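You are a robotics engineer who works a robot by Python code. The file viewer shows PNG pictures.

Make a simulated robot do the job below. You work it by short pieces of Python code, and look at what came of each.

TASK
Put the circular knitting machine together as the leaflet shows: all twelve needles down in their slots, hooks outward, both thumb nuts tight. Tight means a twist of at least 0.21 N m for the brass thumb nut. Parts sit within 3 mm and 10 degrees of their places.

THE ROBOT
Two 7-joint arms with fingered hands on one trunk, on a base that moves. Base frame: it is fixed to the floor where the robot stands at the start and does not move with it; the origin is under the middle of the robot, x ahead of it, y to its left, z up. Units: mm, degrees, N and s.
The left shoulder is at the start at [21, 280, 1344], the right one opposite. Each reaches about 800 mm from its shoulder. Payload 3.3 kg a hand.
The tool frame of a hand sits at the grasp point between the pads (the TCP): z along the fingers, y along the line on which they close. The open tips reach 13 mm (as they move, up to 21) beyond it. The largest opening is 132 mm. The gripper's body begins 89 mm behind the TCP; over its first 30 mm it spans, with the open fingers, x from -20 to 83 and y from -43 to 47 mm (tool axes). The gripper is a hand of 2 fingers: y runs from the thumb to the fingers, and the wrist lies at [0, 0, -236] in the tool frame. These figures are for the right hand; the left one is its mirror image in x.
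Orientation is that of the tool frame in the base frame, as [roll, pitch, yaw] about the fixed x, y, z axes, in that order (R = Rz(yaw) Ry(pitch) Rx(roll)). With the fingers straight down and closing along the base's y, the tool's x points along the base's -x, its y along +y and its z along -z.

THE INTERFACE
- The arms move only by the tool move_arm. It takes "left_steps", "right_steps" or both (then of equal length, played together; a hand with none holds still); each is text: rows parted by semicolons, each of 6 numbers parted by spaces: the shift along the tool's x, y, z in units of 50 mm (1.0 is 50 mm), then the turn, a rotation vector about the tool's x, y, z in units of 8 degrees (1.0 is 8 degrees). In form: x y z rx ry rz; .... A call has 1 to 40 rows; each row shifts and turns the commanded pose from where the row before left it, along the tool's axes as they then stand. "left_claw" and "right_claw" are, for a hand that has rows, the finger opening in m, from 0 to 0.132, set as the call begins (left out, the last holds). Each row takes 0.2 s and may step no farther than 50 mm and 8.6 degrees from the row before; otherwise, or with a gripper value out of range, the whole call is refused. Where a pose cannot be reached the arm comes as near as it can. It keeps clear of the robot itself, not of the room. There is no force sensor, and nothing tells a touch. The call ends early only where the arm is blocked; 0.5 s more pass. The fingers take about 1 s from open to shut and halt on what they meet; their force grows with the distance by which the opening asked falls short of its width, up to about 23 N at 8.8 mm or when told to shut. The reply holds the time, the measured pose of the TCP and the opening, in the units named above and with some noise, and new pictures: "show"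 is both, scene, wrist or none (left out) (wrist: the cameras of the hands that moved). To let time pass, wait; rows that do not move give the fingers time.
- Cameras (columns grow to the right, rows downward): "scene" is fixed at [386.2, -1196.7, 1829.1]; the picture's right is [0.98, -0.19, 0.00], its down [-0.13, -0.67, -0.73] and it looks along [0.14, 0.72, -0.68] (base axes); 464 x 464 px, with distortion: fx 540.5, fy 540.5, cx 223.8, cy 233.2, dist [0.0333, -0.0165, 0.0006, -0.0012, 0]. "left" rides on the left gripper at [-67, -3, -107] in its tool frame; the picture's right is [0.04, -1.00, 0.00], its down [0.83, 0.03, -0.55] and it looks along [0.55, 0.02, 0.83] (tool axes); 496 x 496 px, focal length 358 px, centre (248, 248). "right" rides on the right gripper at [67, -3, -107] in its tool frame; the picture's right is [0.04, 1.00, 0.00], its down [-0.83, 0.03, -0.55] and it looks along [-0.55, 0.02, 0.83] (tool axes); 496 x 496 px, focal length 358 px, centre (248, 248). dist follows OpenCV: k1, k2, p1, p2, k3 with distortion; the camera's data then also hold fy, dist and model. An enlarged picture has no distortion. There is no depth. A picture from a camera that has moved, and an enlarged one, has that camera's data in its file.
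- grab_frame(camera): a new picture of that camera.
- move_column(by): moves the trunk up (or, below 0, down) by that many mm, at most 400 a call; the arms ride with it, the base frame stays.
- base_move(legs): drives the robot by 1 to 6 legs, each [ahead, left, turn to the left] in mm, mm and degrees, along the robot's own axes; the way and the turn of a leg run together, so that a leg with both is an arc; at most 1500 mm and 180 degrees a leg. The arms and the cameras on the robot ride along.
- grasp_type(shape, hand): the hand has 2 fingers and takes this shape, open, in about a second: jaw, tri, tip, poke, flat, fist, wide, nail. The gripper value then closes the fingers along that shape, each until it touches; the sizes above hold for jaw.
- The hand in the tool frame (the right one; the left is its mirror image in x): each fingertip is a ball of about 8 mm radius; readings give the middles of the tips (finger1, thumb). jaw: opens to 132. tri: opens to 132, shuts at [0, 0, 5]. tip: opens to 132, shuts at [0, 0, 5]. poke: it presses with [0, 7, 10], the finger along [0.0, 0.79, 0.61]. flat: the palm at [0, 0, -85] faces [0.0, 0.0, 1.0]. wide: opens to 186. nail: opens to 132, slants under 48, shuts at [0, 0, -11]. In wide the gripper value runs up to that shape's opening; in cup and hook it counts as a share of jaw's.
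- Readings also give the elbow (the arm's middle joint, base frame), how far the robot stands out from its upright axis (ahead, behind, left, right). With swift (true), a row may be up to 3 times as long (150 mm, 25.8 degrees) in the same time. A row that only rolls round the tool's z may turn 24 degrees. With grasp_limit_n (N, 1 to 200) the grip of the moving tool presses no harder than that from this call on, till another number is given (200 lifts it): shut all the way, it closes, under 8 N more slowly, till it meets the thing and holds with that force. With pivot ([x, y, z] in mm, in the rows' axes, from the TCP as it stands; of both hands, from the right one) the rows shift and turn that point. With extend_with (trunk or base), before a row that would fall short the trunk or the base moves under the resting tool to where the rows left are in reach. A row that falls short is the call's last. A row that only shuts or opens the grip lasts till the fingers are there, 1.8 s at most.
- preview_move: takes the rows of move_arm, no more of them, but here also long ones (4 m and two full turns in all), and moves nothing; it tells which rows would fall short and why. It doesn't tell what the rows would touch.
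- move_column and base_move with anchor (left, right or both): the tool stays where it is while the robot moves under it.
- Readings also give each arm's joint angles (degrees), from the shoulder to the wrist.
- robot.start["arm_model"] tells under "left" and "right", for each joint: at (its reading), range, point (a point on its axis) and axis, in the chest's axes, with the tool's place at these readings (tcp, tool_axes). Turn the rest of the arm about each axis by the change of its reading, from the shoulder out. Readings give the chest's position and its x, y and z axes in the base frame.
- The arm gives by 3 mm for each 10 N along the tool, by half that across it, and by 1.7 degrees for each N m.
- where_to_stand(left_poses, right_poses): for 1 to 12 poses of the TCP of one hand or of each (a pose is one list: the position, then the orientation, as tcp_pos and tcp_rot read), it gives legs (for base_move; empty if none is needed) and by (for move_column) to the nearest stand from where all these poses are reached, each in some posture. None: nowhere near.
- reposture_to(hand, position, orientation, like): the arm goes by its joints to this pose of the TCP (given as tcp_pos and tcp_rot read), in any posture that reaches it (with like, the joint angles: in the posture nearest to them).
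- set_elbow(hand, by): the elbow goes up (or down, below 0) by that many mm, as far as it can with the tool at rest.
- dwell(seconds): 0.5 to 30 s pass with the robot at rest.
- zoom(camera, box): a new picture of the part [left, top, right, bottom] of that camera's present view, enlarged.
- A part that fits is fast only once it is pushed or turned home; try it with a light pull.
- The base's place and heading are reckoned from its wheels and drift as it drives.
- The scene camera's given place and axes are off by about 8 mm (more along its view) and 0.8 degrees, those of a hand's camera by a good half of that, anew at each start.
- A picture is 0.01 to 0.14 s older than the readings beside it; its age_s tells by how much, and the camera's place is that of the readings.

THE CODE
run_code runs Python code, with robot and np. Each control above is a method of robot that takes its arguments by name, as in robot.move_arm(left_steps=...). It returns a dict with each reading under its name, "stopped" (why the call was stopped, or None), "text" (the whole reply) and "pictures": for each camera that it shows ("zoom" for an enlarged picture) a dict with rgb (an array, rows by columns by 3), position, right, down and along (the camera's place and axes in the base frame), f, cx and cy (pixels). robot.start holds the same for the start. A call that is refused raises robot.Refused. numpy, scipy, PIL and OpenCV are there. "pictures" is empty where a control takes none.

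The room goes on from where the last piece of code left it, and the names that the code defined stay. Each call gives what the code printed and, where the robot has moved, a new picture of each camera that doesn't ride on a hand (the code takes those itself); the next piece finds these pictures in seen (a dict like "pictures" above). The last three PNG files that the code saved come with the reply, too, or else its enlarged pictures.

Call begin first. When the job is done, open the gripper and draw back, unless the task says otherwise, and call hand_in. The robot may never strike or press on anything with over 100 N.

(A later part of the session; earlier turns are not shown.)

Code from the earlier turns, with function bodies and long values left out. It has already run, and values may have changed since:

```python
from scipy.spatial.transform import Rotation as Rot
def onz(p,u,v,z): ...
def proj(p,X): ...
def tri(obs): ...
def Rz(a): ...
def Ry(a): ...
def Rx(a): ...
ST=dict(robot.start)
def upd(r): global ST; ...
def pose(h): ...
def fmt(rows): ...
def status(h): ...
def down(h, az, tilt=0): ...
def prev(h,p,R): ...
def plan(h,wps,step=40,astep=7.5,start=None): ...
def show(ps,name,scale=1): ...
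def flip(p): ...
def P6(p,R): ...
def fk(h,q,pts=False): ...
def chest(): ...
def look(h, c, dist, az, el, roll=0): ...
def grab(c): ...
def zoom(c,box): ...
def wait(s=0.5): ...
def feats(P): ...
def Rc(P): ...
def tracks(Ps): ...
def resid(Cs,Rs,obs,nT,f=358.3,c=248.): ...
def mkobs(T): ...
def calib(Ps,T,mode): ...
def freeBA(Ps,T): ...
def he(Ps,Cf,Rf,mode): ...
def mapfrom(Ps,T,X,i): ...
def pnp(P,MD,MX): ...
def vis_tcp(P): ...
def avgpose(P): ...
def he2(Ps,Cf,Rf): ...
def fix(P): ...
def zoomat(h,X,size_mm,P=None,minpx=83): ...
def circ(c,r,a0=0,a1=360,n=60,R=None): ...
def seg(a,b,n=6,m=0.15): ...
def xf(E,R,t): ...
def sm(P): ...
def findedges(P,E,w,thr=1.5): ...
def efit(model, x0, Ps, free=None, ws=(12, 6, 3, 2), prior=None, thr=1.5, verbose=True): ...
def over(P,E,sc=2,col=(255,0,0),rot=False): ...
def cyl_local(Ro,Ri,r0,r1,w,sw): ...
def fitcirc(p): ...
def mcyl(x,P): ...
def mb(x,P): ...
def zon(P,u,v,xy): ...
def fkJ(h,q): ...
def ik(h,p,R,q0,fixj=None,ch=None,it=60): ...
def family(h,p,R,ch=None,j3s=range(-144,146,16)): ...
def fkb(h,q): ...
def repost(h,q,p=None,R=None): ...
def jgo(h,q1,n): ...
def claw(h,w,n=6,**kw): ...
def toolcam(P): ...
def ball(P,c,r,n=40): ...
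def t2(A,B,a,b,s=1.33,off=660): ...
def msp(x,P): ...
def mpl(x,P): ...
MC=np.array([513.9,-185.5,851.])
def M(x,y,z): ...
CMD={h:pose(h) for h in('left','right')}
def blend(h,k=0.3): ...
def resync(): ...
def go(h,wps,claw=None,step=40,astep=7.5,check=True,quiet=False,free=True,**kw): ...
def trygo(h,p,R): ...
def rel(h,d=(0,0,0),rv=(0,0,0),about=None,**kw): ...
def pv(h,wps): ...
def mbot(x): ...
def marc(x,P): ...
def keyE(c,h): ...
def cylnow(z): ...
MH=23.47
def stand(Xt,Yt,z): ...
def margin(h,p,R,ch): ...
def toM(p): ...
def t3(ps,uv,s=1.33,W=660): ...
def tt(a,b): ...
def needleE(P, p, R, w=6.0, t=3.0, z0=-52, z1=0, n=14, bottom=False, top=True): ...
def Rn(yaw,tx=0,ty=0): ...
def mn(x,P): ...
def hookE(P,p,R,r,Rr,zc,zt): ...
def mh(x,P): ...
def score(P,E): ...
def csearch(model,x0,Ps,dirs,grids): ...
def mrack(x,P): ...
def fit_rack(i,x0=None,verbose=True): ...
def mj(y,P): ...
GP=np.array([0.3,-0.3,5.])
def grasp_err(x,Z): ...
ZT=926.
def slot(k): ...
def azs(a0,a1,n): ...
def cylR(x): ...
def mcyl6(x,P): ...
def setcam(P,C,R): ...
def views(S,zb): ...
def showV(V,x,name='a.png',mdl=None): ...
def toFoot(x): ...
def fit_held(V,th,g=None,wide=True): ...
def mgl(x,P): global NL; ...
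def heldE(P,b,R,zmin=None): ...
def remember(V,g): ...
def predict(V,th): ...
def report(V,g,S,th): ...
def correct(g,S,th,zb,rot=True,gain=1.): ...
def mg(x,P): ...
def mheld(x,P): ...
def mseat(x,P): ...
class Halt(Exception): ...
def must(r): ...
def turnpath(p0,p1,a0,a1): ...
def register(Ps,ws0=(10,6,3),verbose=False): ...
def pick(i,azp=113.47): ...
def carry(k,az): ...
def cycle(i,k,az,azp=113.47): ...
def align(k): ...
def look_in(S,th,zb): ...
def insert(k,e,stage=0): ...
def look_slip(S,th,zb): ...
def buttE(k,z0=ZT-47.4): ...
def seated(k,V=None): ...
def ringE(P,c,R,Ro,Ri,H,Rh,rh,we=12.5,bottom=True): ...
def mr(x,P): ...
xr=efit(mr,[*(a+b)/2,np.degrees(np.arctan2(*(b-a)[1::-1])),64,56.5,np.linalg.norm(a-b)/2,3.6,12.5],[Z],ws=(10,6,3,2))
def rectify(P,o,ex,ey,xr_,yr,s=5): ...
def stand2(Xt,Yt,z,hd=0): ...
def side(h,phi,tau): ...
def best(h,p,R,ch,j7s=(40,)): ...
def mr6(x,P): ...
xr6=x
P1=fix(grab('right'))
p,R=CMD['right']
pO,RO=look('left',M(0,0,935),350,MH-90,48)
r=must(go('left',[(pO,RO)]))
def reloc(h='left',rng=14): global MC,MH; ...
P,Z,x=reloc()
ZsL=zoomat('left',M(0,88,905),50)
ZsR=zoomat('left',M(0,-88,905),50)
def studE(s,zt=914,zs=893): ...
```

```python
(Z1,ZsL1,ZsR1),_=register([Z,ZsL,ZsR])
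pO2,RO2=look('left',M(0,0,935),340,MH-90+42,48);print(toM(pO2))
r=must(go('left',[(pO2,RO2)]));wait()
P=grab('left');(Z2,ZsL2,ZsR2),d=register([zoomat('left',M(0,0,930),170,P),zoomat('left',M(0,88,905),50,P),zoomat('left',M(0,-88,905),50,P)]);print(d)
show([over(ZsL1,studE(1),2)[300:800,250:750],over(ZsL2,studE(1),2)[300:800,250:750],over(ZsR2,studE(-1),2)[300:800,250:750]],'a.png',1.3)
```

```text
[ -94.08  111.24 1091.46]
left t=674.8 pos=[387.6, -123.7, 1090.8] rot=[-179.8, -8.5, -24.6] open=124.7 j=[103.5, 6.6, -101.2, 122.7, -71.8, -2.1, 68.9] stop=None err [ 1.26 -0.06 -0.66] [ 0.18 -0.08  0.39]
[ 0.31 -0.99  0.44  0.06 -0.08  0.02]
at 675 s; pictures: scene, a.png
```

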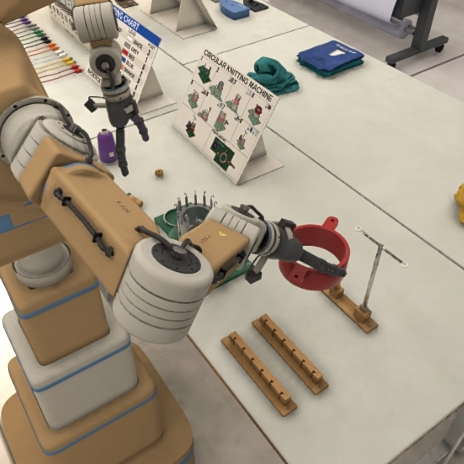

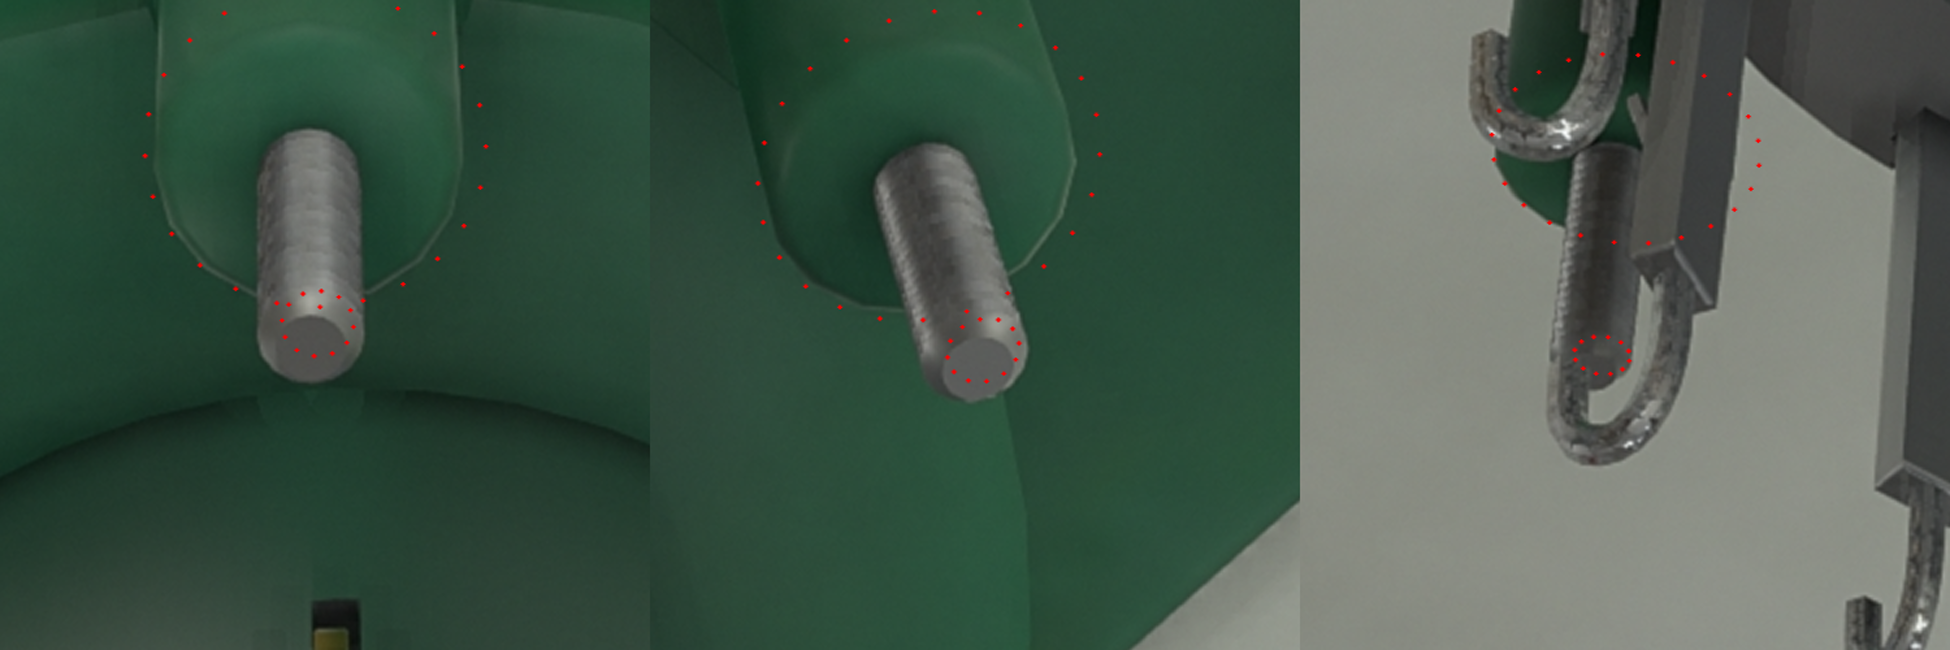

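```python
def c2(u,v,i): return (250+(u-650*i)/1.3)/2,(300+v/1.3)/2
X,e=tri([(ZsL1,*c2(311,343,0)),(ZsL2,*c2(978,366,1))]);print('tip',toM(X),e);SL=toM(X)
def mst(x,P): return circ(x[:3],x[3],n=20)
xx=efit(mst,[*X,2],[ZsL1,ZsL2],ws=(3,2));SL=toM(xx[:3]);print(SL)
print('shoulder',zon(ZsL1,*c2(309,172,0),X[:2]))
print('right tip',toM(onz(ZsR2,*c2(1600,367,2),SL[2])))
r=must(go('left',[(pO,RO)]))
Rq=down('right',MH+90-25,52)
r=must(go('right',[(M(0,-200,1080),Rz(-25)@Rq,25),(M(0,0,1040)-Rq@GP,Rq,20)],astep=4));wait()
PL=grab('left');ZL=zoomat('left',M(0,20,1030),230,PL)
x0=np.r_[M(0,0,1047.5),MH+90,0,0]
show([fix(PL),over(ZL,mr6(x0,ZL),1)],'a.png',2)
```

```text
tip [ -0.39  87.65 915.59] [0.04 0.04]
fit [ 481.77 -108.75  916.08    2.  ] med 0.29 inl 0.85
[ -0.44  87.6  916.08]
shoulder [ 481.77 -108.7   894.9 ]
right tip [ -0.56 -87.15 916.08]
left t=676.9 pos=[459.9, -45.4, 1097.4] rot=[179.9, -8.7, -66.7] open=124.7 j=[106.1, 17.1, -109.0, 100.2, -64.2, 13.3, -4.4] stop=None err [ 0.71 -0.61 -1.48] [-0.22  0.01 -0.18]
right t=682.0 pos=[517.8, -192.2, 1043.3] rot=[179.9, 52.2, -92.2] open=125.9 j=[52.6, 42.7, -78.2, 115.1, -30.7, -20.6, -23.5] stop=None err [ 1.77  0.73 -0.01] [ 0.2   0.05 -0.16]
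at 683 s; pictures: scene, a.png
```

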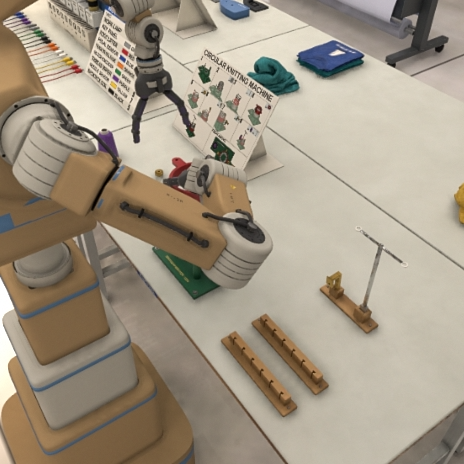

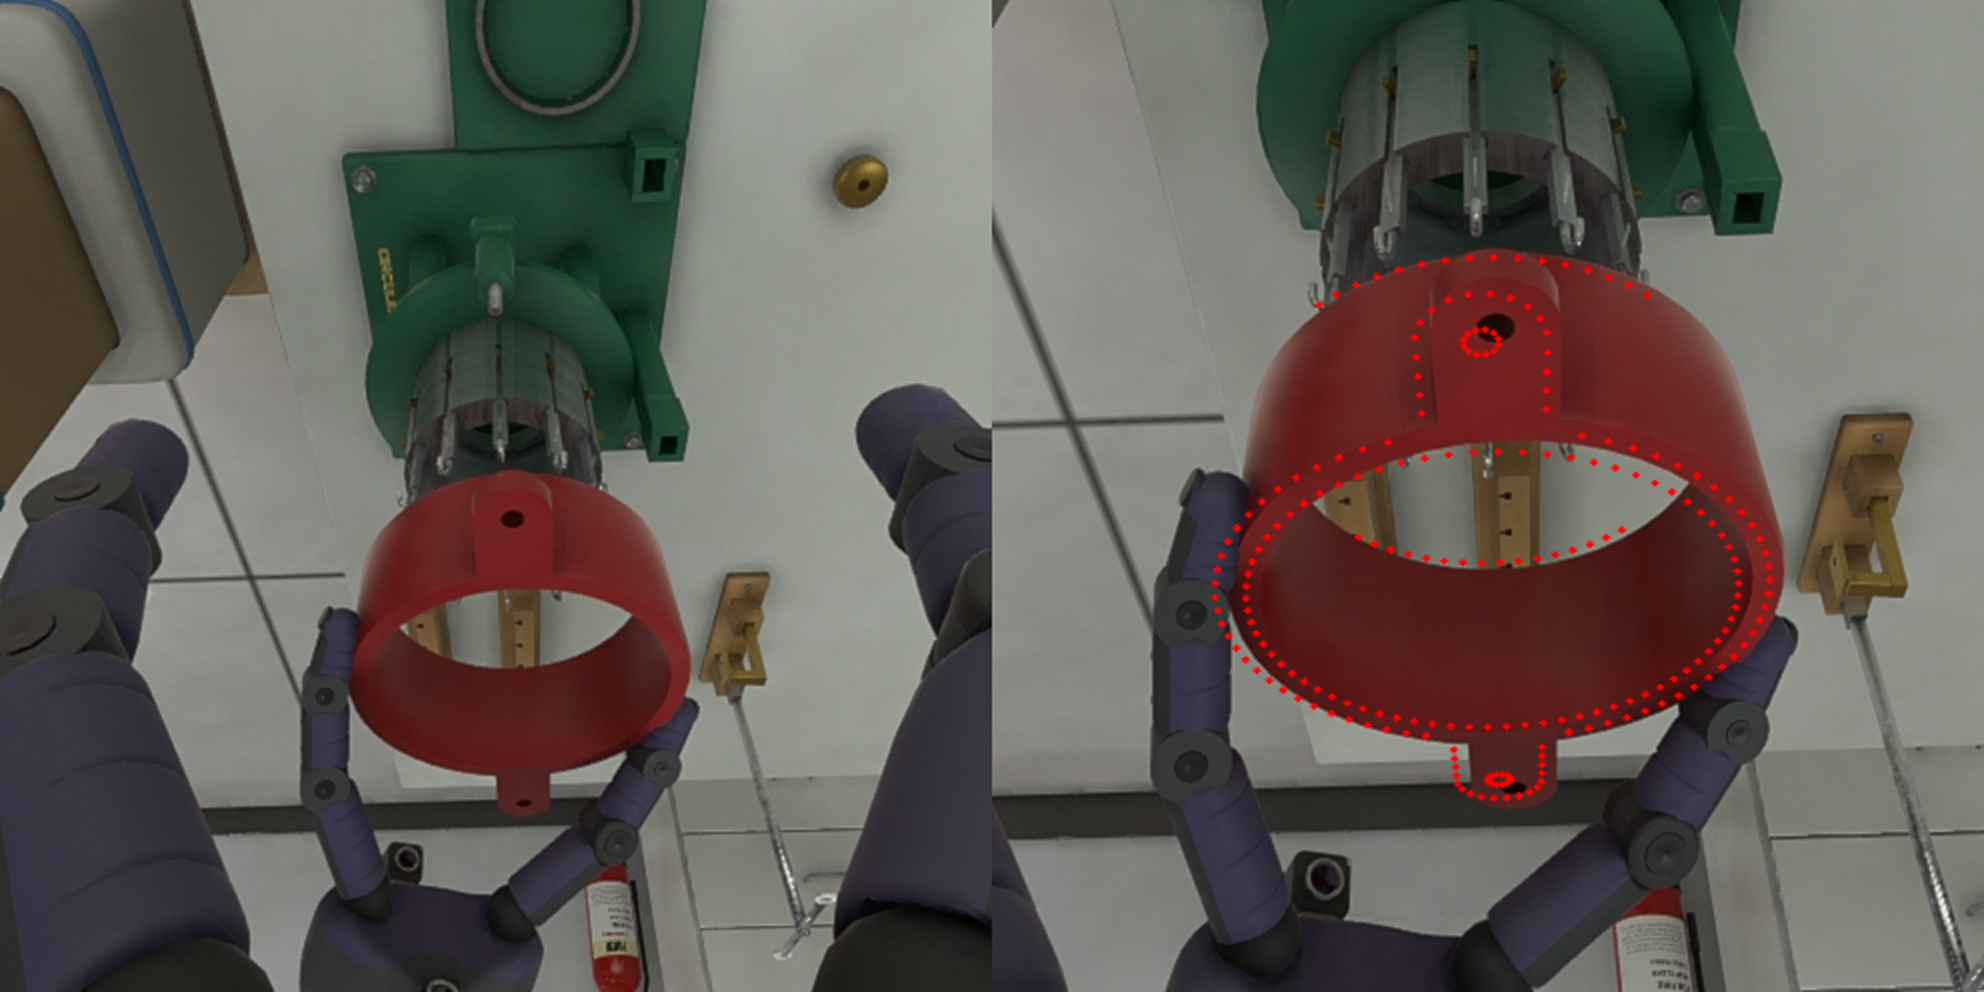

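```python
sc=87.45/xr[6];RP=dict(Ro=xr[4]*sc,Ri=xr[5]*sc,H=(xr[2]-761)*sc,Rh=87.45,rh=xr[7]*sc,we=xr[8]*sc)
MC0=M(-0.5,0.2,0)[:2]
# keep the left camera's registration while it stands still
def leftreg():
    P=grab('left');(Zr,),d=register([zoomat('left',M(0,0,930),170,P)]);return Zr
def fitring(x0,cam,wide=False,size=215):
    P=grab('left');Z=setcam(zoomat('left',x0[:3]+[0,0,-15]+Rz(MH)@[0,12,0],size,P),cam['position'],Rc(cam));x=np.array(x0,float)
    if wide:
        B=np.zeros((6,6));B[:3,:3]=Rz(MH).T;B[3:,3:]=np.eye(3)
        x=csearch(mr6,x,[Z],B[[0,2,5]],[np.arange(-6,6.1,.75),np.arange(-5,5.1,1),np.arange(-5,5.1,1)])
    x=efit(mr6,x,[Z],ws=(8,5,3,2) if wide else (5,3,2),verbose=False)
    print('ring',toM(x[:3])-[-.5,.2,0],'yaw %.2f'%(x[3]-MH-90),'tilt',x[4:],'inl %.2f'%efit.inl);return x,Z
LC=leftreg();print(LC['position']-fix(grab('left'))['position'])
xg,Z=fitring(x0,LC,True);show(over(Z,mr6(xg,Z),2),'a.png')
```

```text
[-0.23  0.25  0.93]
ring [   4.06    1.9  1049.01] yaw 0.39 tilt [0.62 1.88] inl 0.93
at 683 s; pictures: a.png
```

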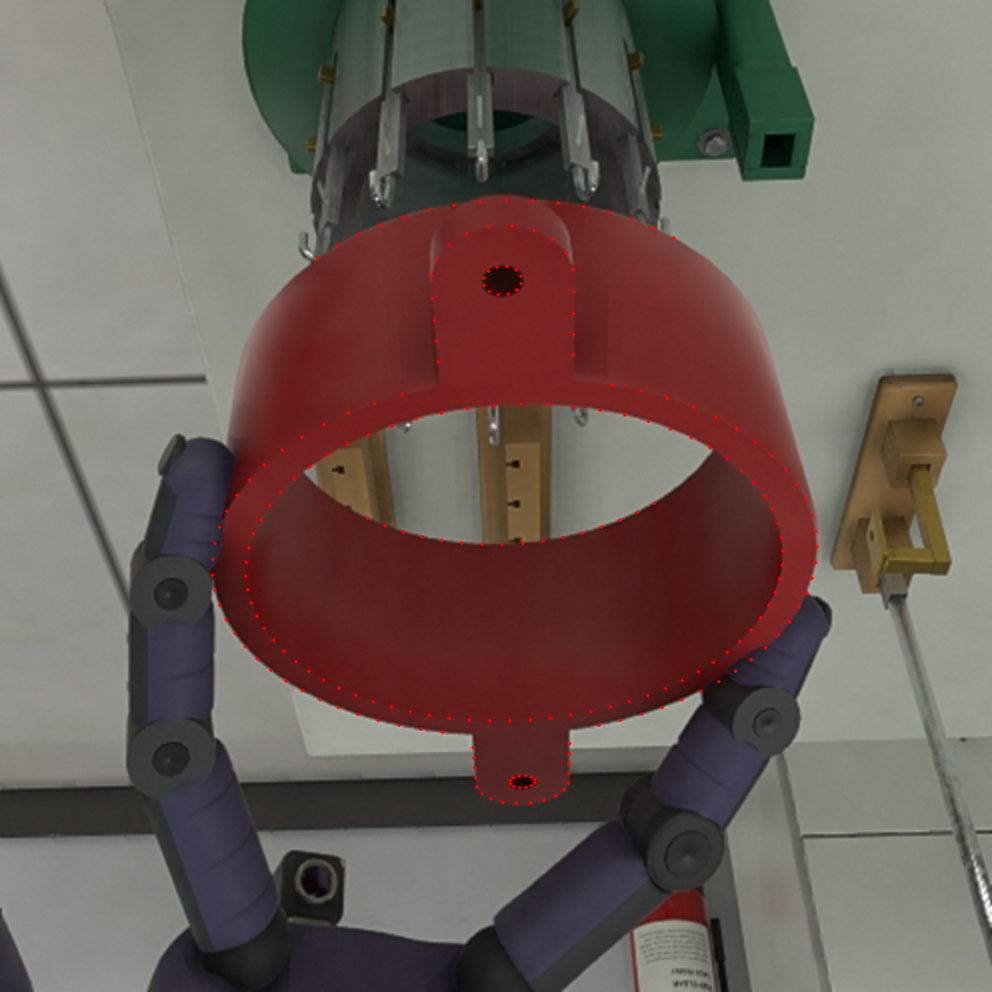

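```python
def ringto(x,z,step=6,gain=1.):
    Rw=Rz(MH+90);rv=np.degrees(Rot.from_matrix(Rw@cylR(x).T).as_rotvec())
    if np.abs(rv).max()<0.15: rv=np.zeros(3)
    d=np.r_[(MC0-x[:2])*gain,z-x[2]];p,R=CMD['right']
    must(rel('right',d,rv,p+R@GP+[0,0,8],step=step,astep=1,quiet=True));wait()
    return np.r_[MC0,z,MH+90,0,0]
for z in (1028,1005,975):
    x0=ringto(xg,z);LC=leftreg();xg,Z=fitring(x0,LC)
    if efit.inl<0.6 or np.linalg.norm(xg[:2]-MC0)>2: break
show([over(Z,mr6(xg,Z),2),over(LC,mcyl6(np.r_[MC[:2],ZT,MH,0,0],0),2)],'a.png')
```

```text
ring [   0.28   -2.12 1027.16] yaw 0.16 tilt [ 0.22 -0.03] inl 0.88
at 684 s; pictures: scene, a.png
```

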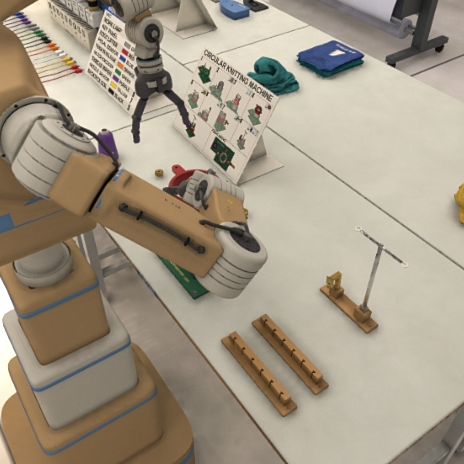

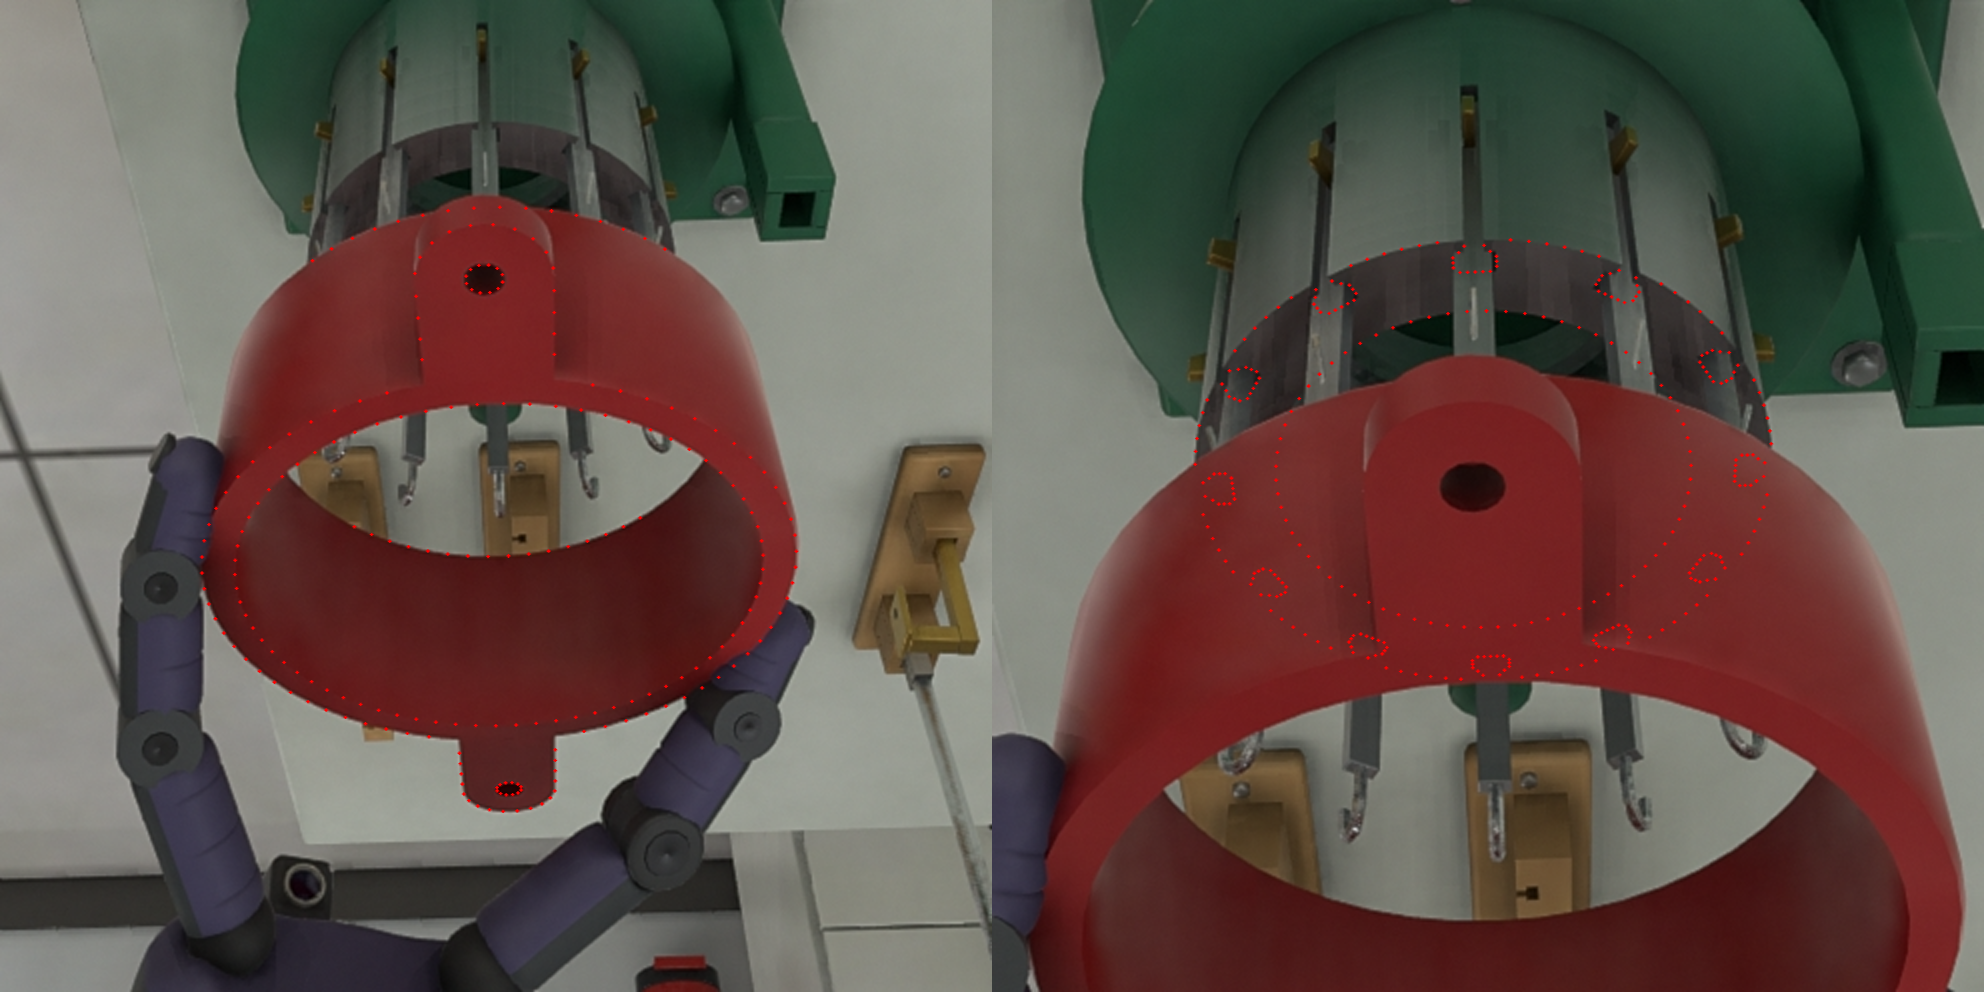

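```python
x0=ringto(xg,1024,gain=.7);LC=leftreg();xg,Z=fitring(x0,LC)
for z in (1000,965,932):
    if efit.inl<0.5 or np.linalg.norm(xg[:2]-MC0)>2: break
    x0=ringto(xg,z,gain=.7);LC=leftreg();xg,Z=fitring(x0,LC);print('  cam',toM(LC['position']))
Zs=setcam(zoomat('left',M(0,88,918),50),LC['position'],Rc(LC))
show([over(Z,np.vstack([mr6(xg,Z),mcyl6(np.r_[MC[:2],ZT,MH,0,0],0)]),2),over(Zs,np.vstack([mr6(xg,Zs),circ(M(*SL),2,n=12)]),2)],'a.png')
```

```text
ring [  -0.44    1.24 1024.27] yaw 0.01 tilt [0.21 0.62] inl 0.89
ring [  -0.38    0.65 1000.97] yaw -0.39 tilt [-0.12 -0.05] inl 0.85
  cam [   1.99  237.35 1197.62]
ring [ -0.22  -1.5  964.21] yaw 0.07 tilt [0.02 0.09] inl 0.85
  cam [   2.29  236.77 1196.67]
ring [ -0.03  -0.48 932.33] yaw 0.16 tilt [0.06 0.11] inl 0.75
  cam [   2.03  236.95 1196.83]
at 691 s; pictures: scene, a.png
```

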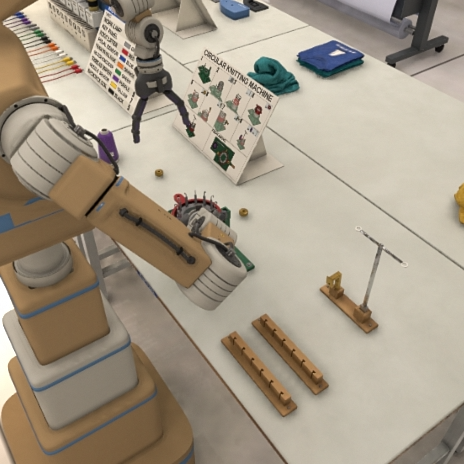

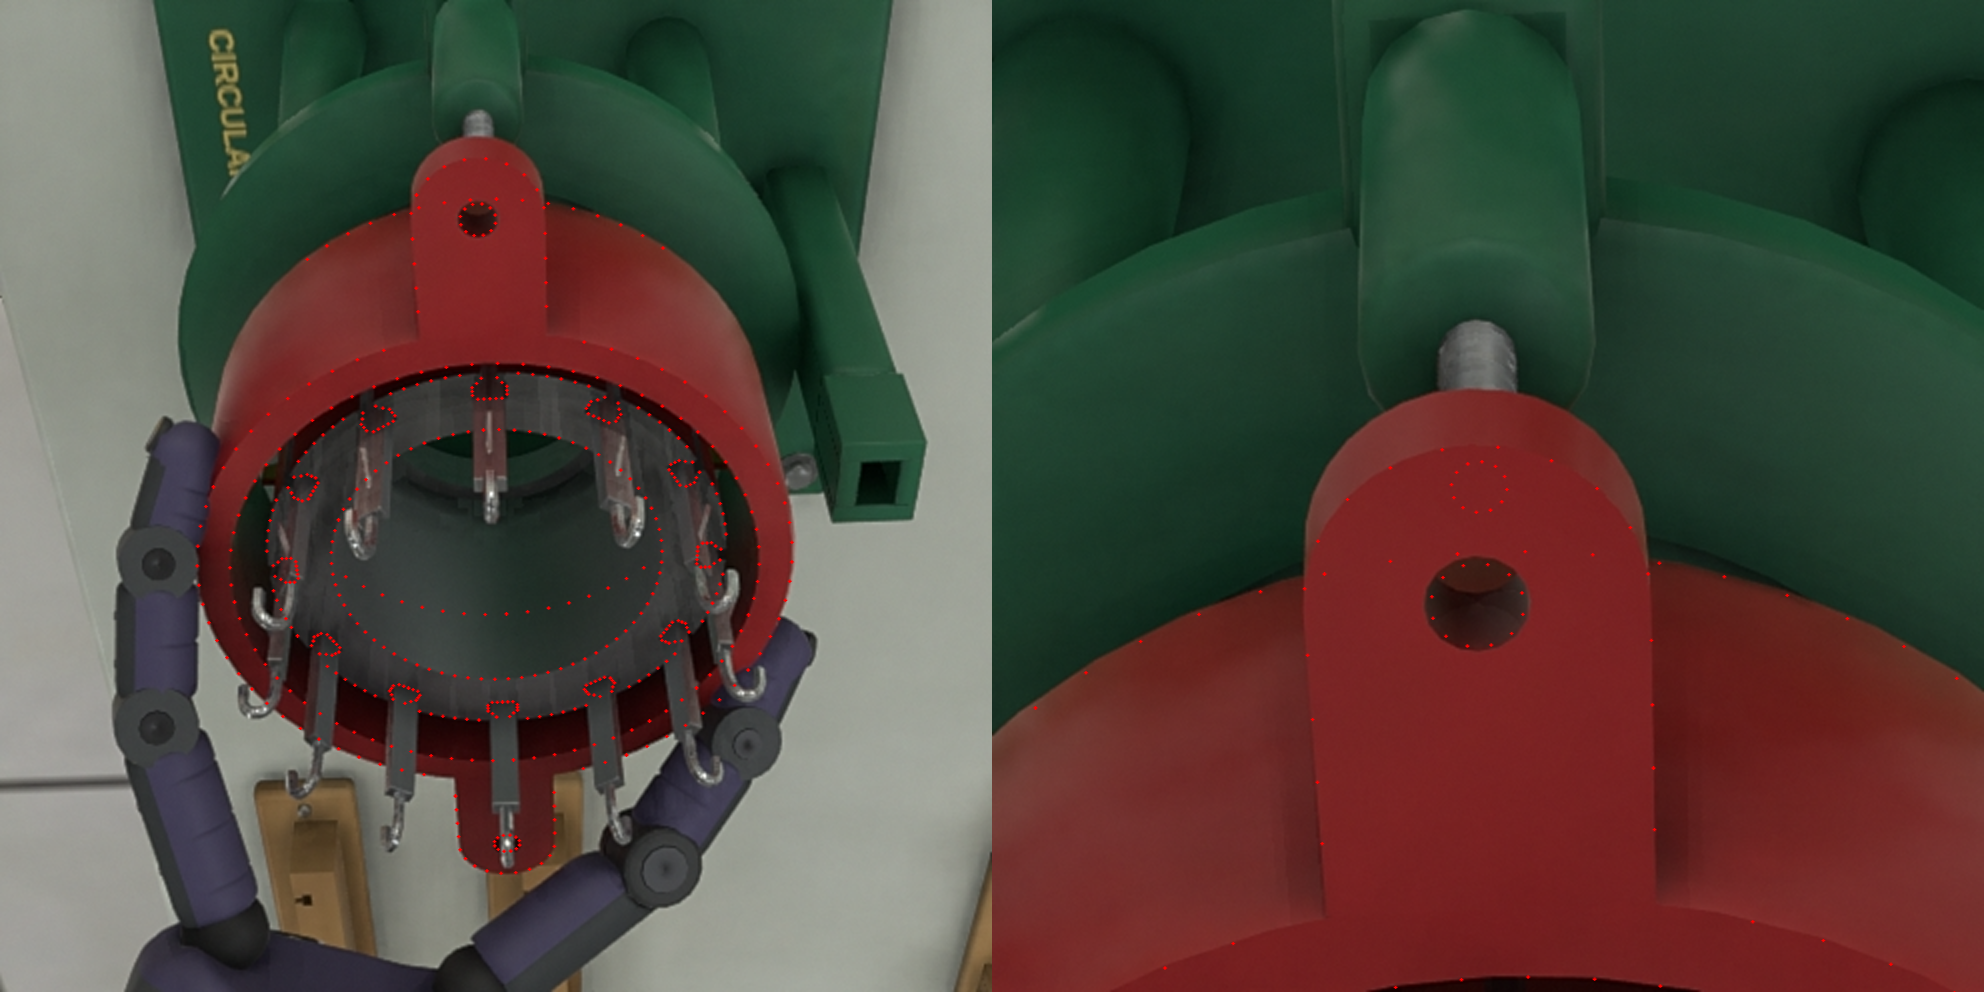

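```python
for z in (926,919,911):
    x0=ringto(xg,z,step=2,gain=.7);LC=leftreg();xg,Z=fitring(x0,LC)
    if efit.inl<0.5 or np.linalg.norm(xg[:2]-MC0)>1.2 or np.abs(xg[4:]).max()>0.8 or xg[2]>z+1.5: break
Zs=setcam(zoomat('left',M(0,88,918),50),LC['position'],Rc(LC))
show([over(Z,np.vstack([mr6(xg,Z)]),2),over(Zs,np.vstack([mr6(xg,Zs),circ(M(*SL),2,n=12)]),2)],'a.png');print(status('right'))
```

```text
ring [  0.27  -0.15 925.61] yaw 0.13 tilt [0.1 0.1] inl 0.76
ring [  0.76   0.22 919.31] yaw -0.07 tilt [ 0.1 -0.1] inl 0.73
ring [  0.04   0.21 911.74] yaw 0.13 tilt [0.21 0.47] inl 0.65
right t=696.5 pos=[515.0, -193.8, 905.2] rot=[179.7, 54.7, -92.6] open=125.9 j=[37.1, 35.0, -84.0, 89.3, -10.5, -6.2, -46.5] stop=None
at 697 s; pictures: scene, a.png
```

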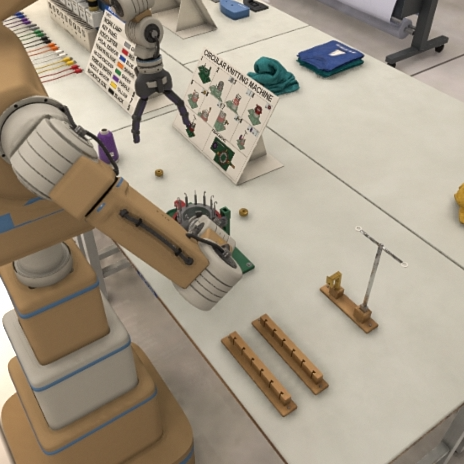

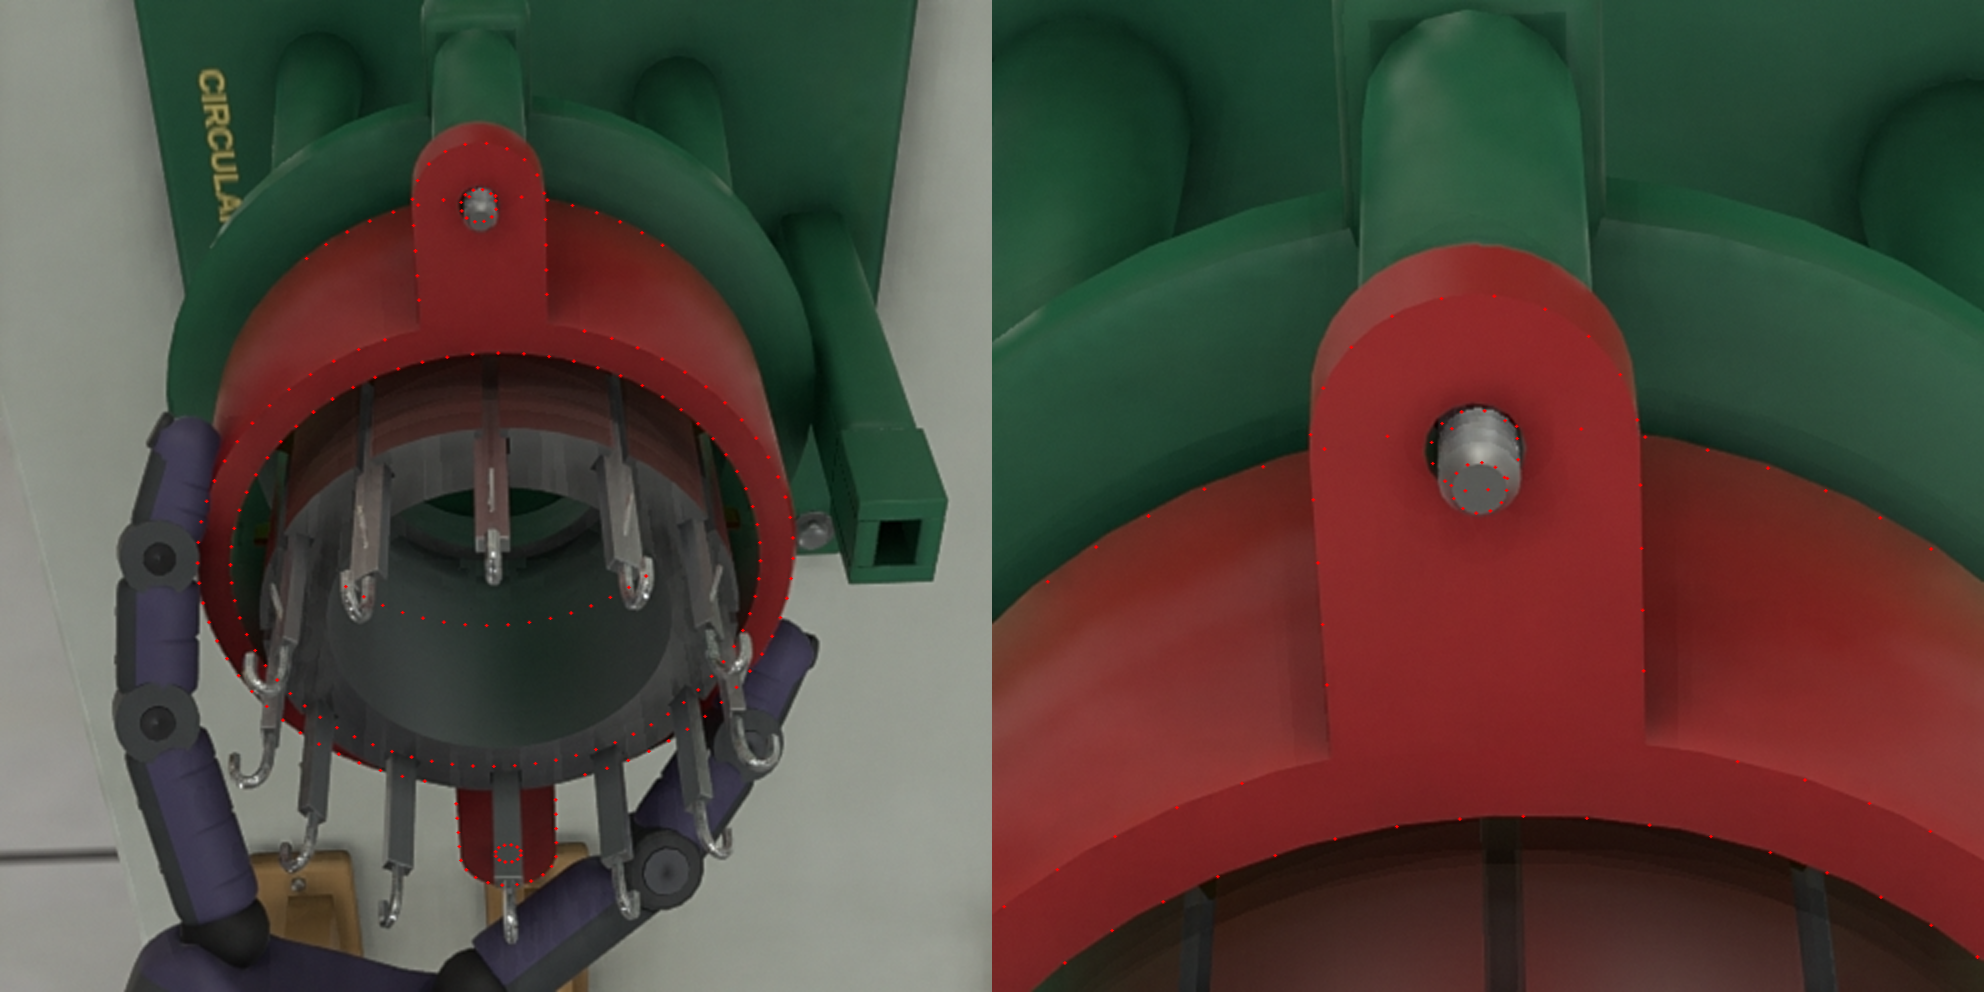

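```python
r=rel('right',[0,0,901.5-xg[2]],step=2);wait();LC=leftreg();xg,Z=fitring(np.r_[MC0,903,MH+90,0,0],LC)
claw('right',134,4);claw('right',142,3);wait()
xg,Z=fitring(xg,LC)
p,R=CMD['right']
r=must(go('right',[(p-R[:,2]*40+[0,0,8],None,8),(p-R[:,2]*130+[0,0,30],None,20)]));wait()
LC=leftreg();xg,Z=fitring(xg,LC);show(over(Z,mr6(xg,Z),2),'a.png')
```

```text
right t=698.0 pos=[514.1, -193.9, 897.3] rot=[179.8, 54.8, -92.5] open=125.9 j=[36.4, 34.1, -84.2, 86.8, -9.7, -4.5, -47.4] stop=None err [1.3  0.62 2.27] [ 0.04 -0.1  -0.02]
ring [  0.34   0.46 904.21] yaw 0.10 tilt [-0.04 -0.37] inl 0.65
ring [  0.19   0.55 904.21] yaw 0.13 tilt [-0.  -0.3] inl 0.62
right t=708.9 pos=[510.3, -298.9, 999.4] rot=[179.8, 54.6, -92.7] open=136.2 j=[40.4, 62.0, -82.3, 117.9, -14.0, -7.0, -39.9] stop=None err [ 1.52  1.71 -0.64] [-0.16 -0.09 -0.22]
ring [  0.34   0.61 904.26] yaw 0.12 tilt [-0.01 -0.49] inl 0.61
at 709 s; pictures: scene, a.png
```

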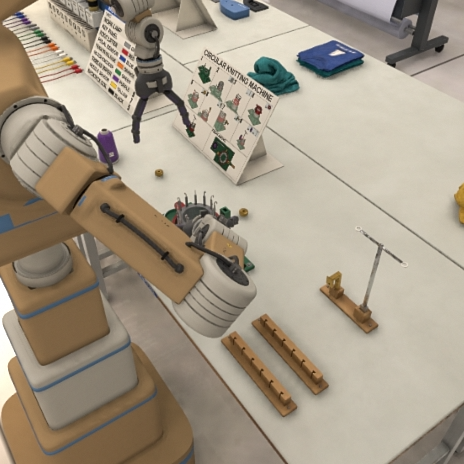

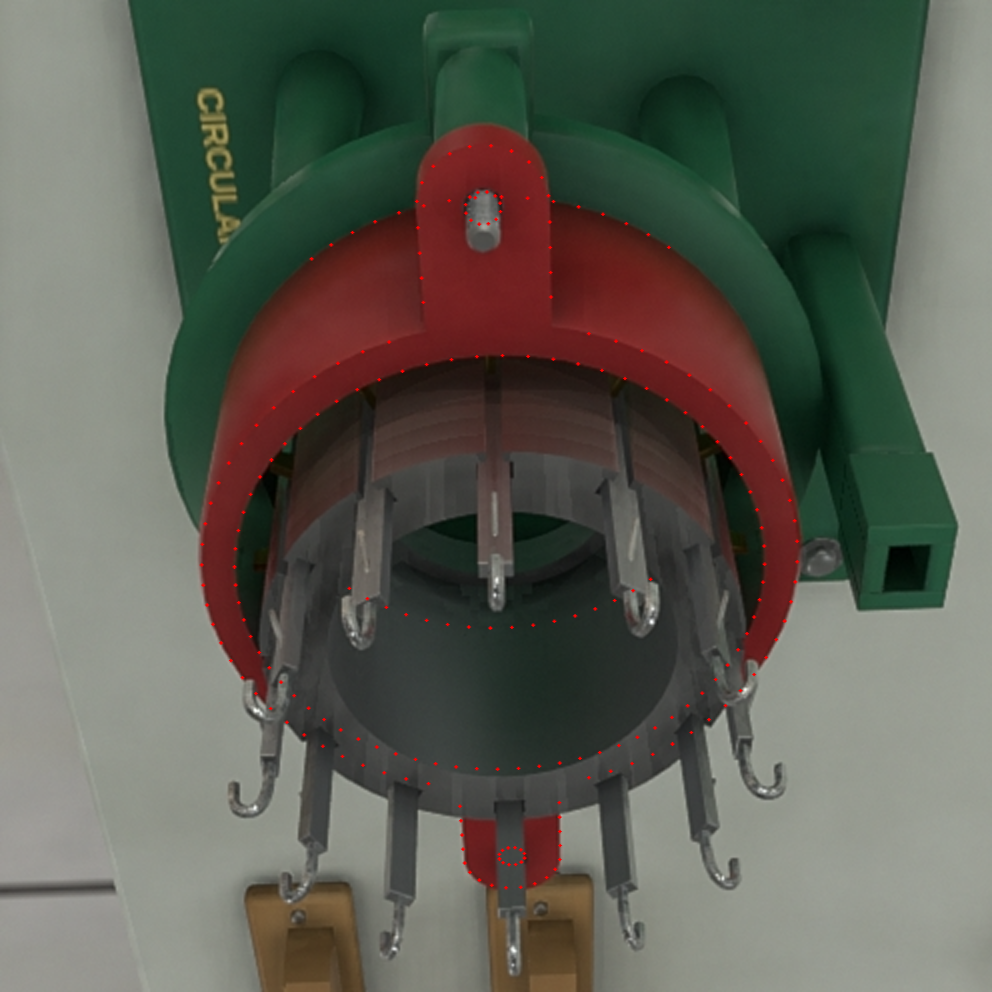

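```python
p,R=look('right',M(0,-87,905),230,MH+70,32);print(toM(p))
r=must(go('right',[(p,R)]));wait();Za=zoomat('right',M(0,-87.5,900),70)
n1=M(105,389,770)
r=must(go('left',[(M(40,330,1020),down('left',-30))]))
NT=[]
for v in [(200,0,58,0),(200,-50,30,0)]:
    p,R=look('left',n1,*v);print(toM(p))
    if v[1]==-50: break
    r=go('left',[(p+[0,0,100],R),(p,R)])
    if r: wait();P=grab('left');NT.append((fix(P),zoomat('left',n1,60,P)))
show([Za,NT[0][0],NT[0][1]],'a.png',1.33)
```

```text
[ -28.75 -172.09  957.07]
right t=710.8 pos=[556.7, -360.1, 957.8] rot=[179.9, 24.4, -87.2] open=136.2 j=[60.6, 52.4, -84.4, 107.9, -54.0, -13.1, -25.9] stop=None err [-0.66 -1.3   0.73] [-0.1   0.09 -0.2 ]
left t=713.0 pos=[424.0, 130.6, 1019.5] rot=[179.8, 0.1, -29.8] open=124.7 j=[99.0, 32.6, -118.7, 91.0, -65.9, 7.0, 6.2] stop=None err [-0.1   0.46 -0.5 ] [-0.12  0.19  0.2 ]
[ 66.95 406.73 830.74]
left t=715.6 pos=[419.7, 212.8, 829.9] rot=[179.9, 1.5, 0.1] open=124.7 j=[67.6, 18.9, -124.4, 34.3, -48.1, 18.2, 7.1] stop=None err [ 0.84  1.5  -0.84] [-0.1 -0.   0.1]
[ 87.24 452.12 803.94]
at 716 s; pictures: scene, a.png
```

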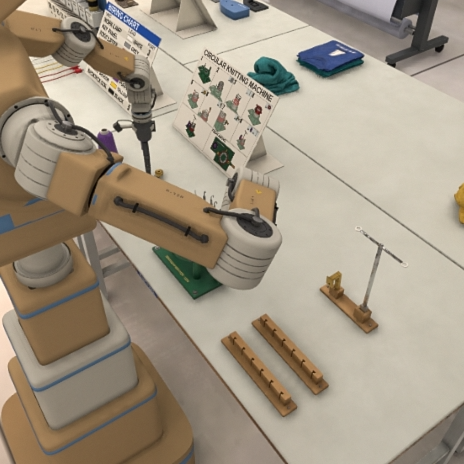

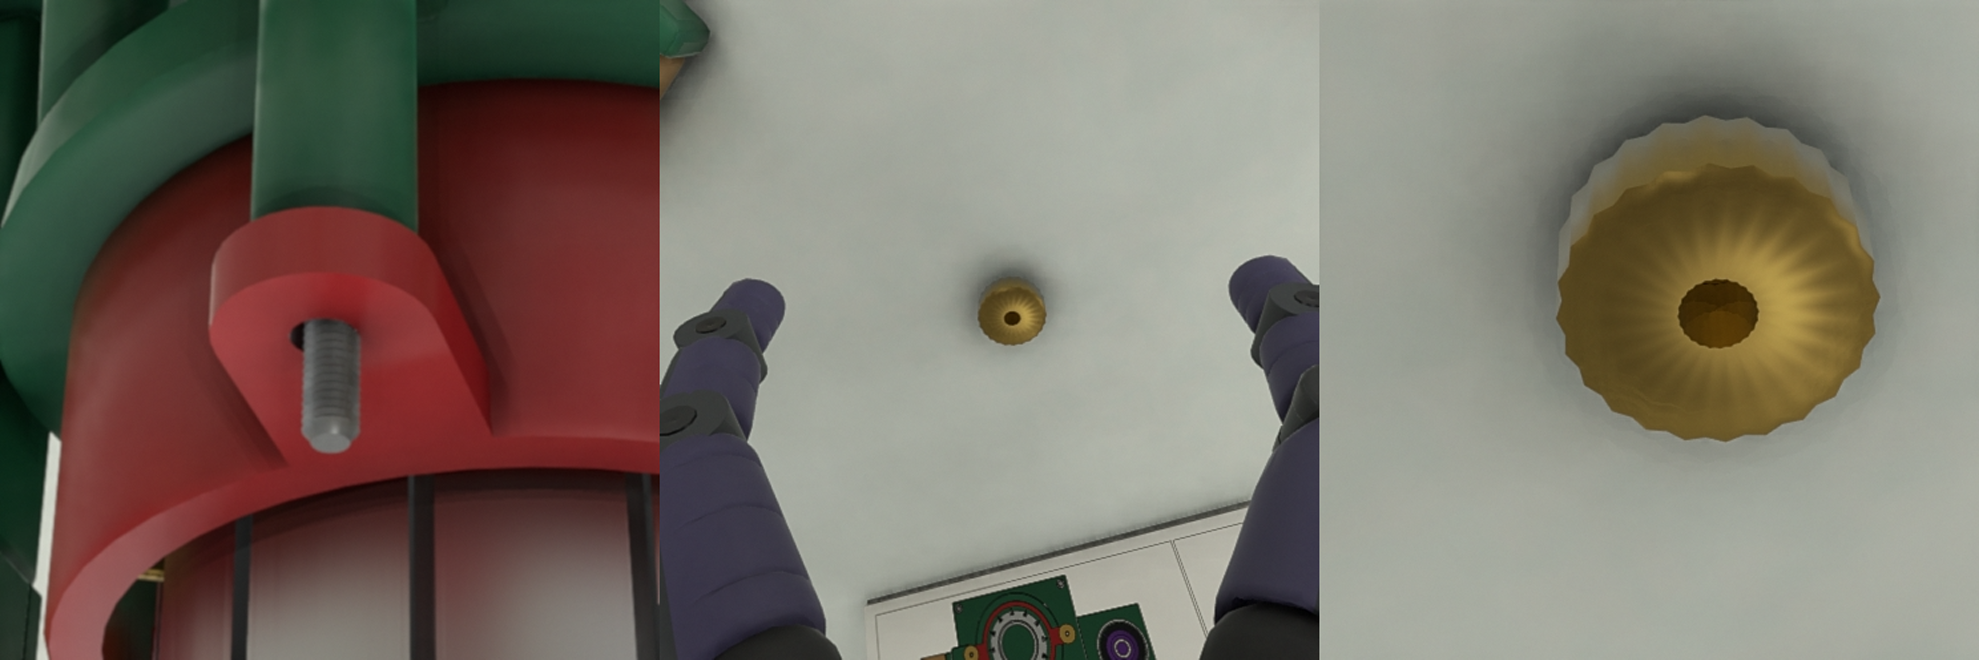

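```python
r=must(go('left',[(CMD['left'][0]+[0,0,90],None)]));r=must(go('right',[(CMD['right'][0]+[0,0,110]+Rz(MH)@[0,-60,0],None)]))
r=upd(robot.move_column(by=-80));wait();resync()
n1=onz(NT[0][1],(1718-1319)/1.33,314/1.33,775);print(toM(n1))
p,R=look('left',n1-[0,0,6],215,20,24);print(toM(p))
r=must(go('left',[(p+[0,0,50],R),(p,R,15)]));wait();NS=zoomat('left',n1-[0,0,6],50)
X,e=tri([(NT[0][1],(1718-1319)/1.33,314/1.33),(NS,*proj(NS,n1)[0])]);show(NS,'a.png',2)
```

```text
left t=717.6 pos=[417.7, 211.8, 921.7] rot=[179.9, 1.5, 0.1] open=124.7 j=[82.6, 31.5, -119.9, 62.8, -57.9, 9.1, 13.5] stop=None err [-1.42  0.05  1.21] [-0.07 -0.    0.07]
right t=719.0 pos=[581.8, -413.1, 1068.2] rot=[180.0, 24.4, -87.1] open=136.2 j=[74.0, 64.8, -76.3, 117.1, -69.2, 1.6, -20.1] stop=None err [1.15 1.3  0.91] [-0.07 -0.03 -0.08]
[103.27 396.2  775.  ]
[ 21.03 402.34 801.99]
left t=724.0 pos=[376.7, 189.8, 802.1] rot=[-180.0, -32.3, 20.0] open=124.7 j=[43.1, 60.6, -91.3, 102.4, -11.8, -39.9, 6.7] stop=None err [-1.63  0.52  0.11] [-0.07  0.19  0.  ]
at 725 s; pictures: scene, a.png
```

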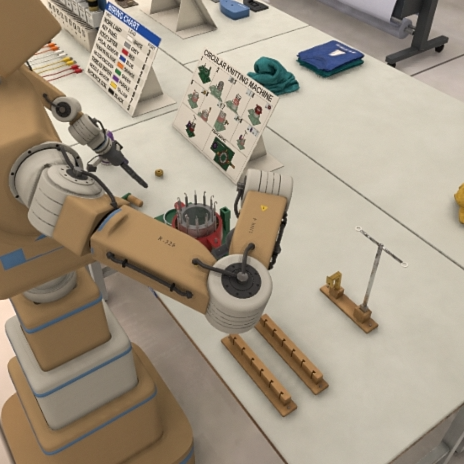

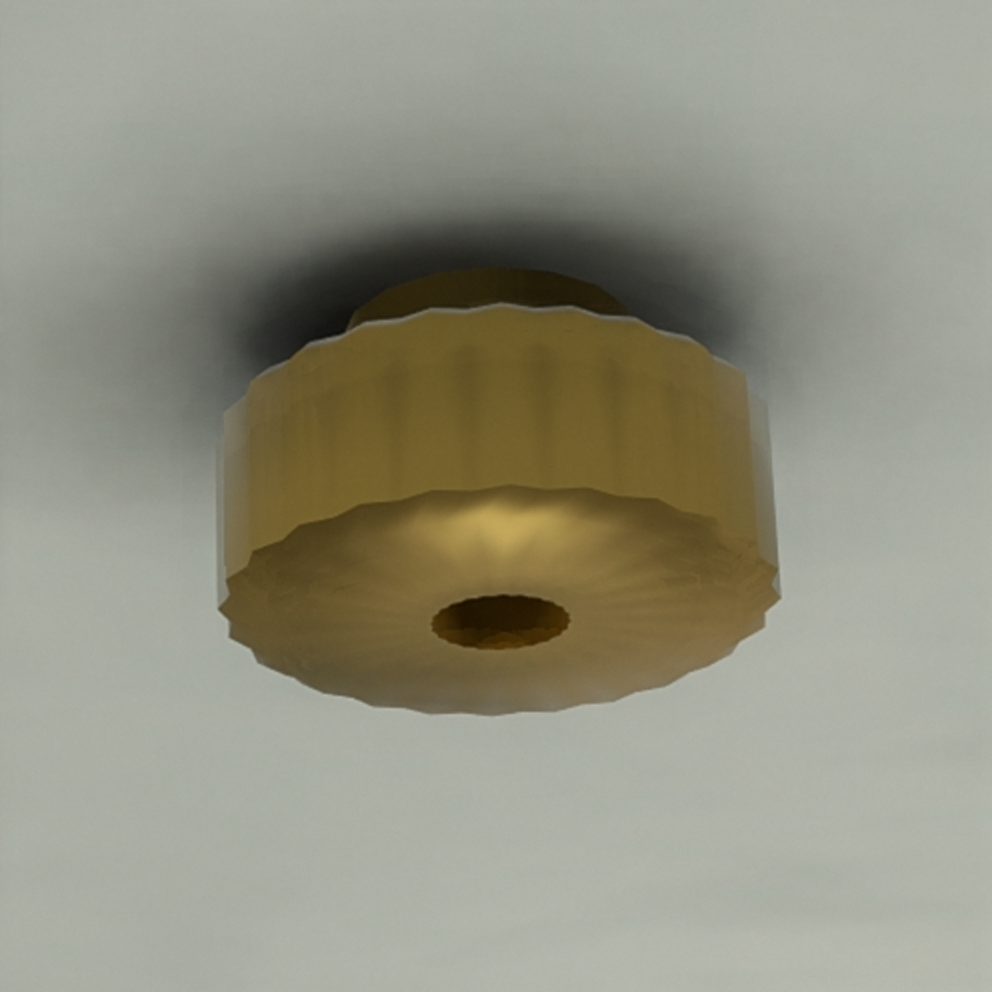

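```python
X,e=tri([(NT[0][1],(1718-1319)/1.33,314/1.33),(NS,501/2,622/2)]);print(X,toM(X),e)
def nutE(P,c,R,Rn_=13.7,rh=3.45,hk=10.,hb=15.,rb=7.5,boss=True):
    v=R.T@(P['position']-c);az=np.degrees(np.arctan2(v[1],v[0]))
    E=[circ([0,0,0],rh,n=24),circ([0,0,0],Rn_,n=48),circ([0,0,-hk],Rn_,az-55,az+55,16)]
    if boss: E.append(circ([0,0,-hb],rb,az-45,az+45,10))
    return xf(np.vstack(E),R,c)
def mnut(x,P): return nutE(P,x[:3],np.eye(3),*x[3:],boss=P is NS)
xnut=efit(mnut,[*X,13.7,3.45,10,15,7.5],[NT[0][1],NS],free=[0,1,2,3,4,5,6],ws=(12,8,5))
show([over(NT[0][1],mnut(xnut,NT[0][1]),1.5),over(NS,mnut(xnut,NS),1.5)],'a.png')
```

```text
[455.78 215.79 776.07] [102.68 396.41 776.07] [0.01 0.01]
fit [455.9  215.83 775.12  13.95   3.52   9.69  13.32   7.5 ] med 1.29 inl 0.41
at 725 s; pictures: a.png
```

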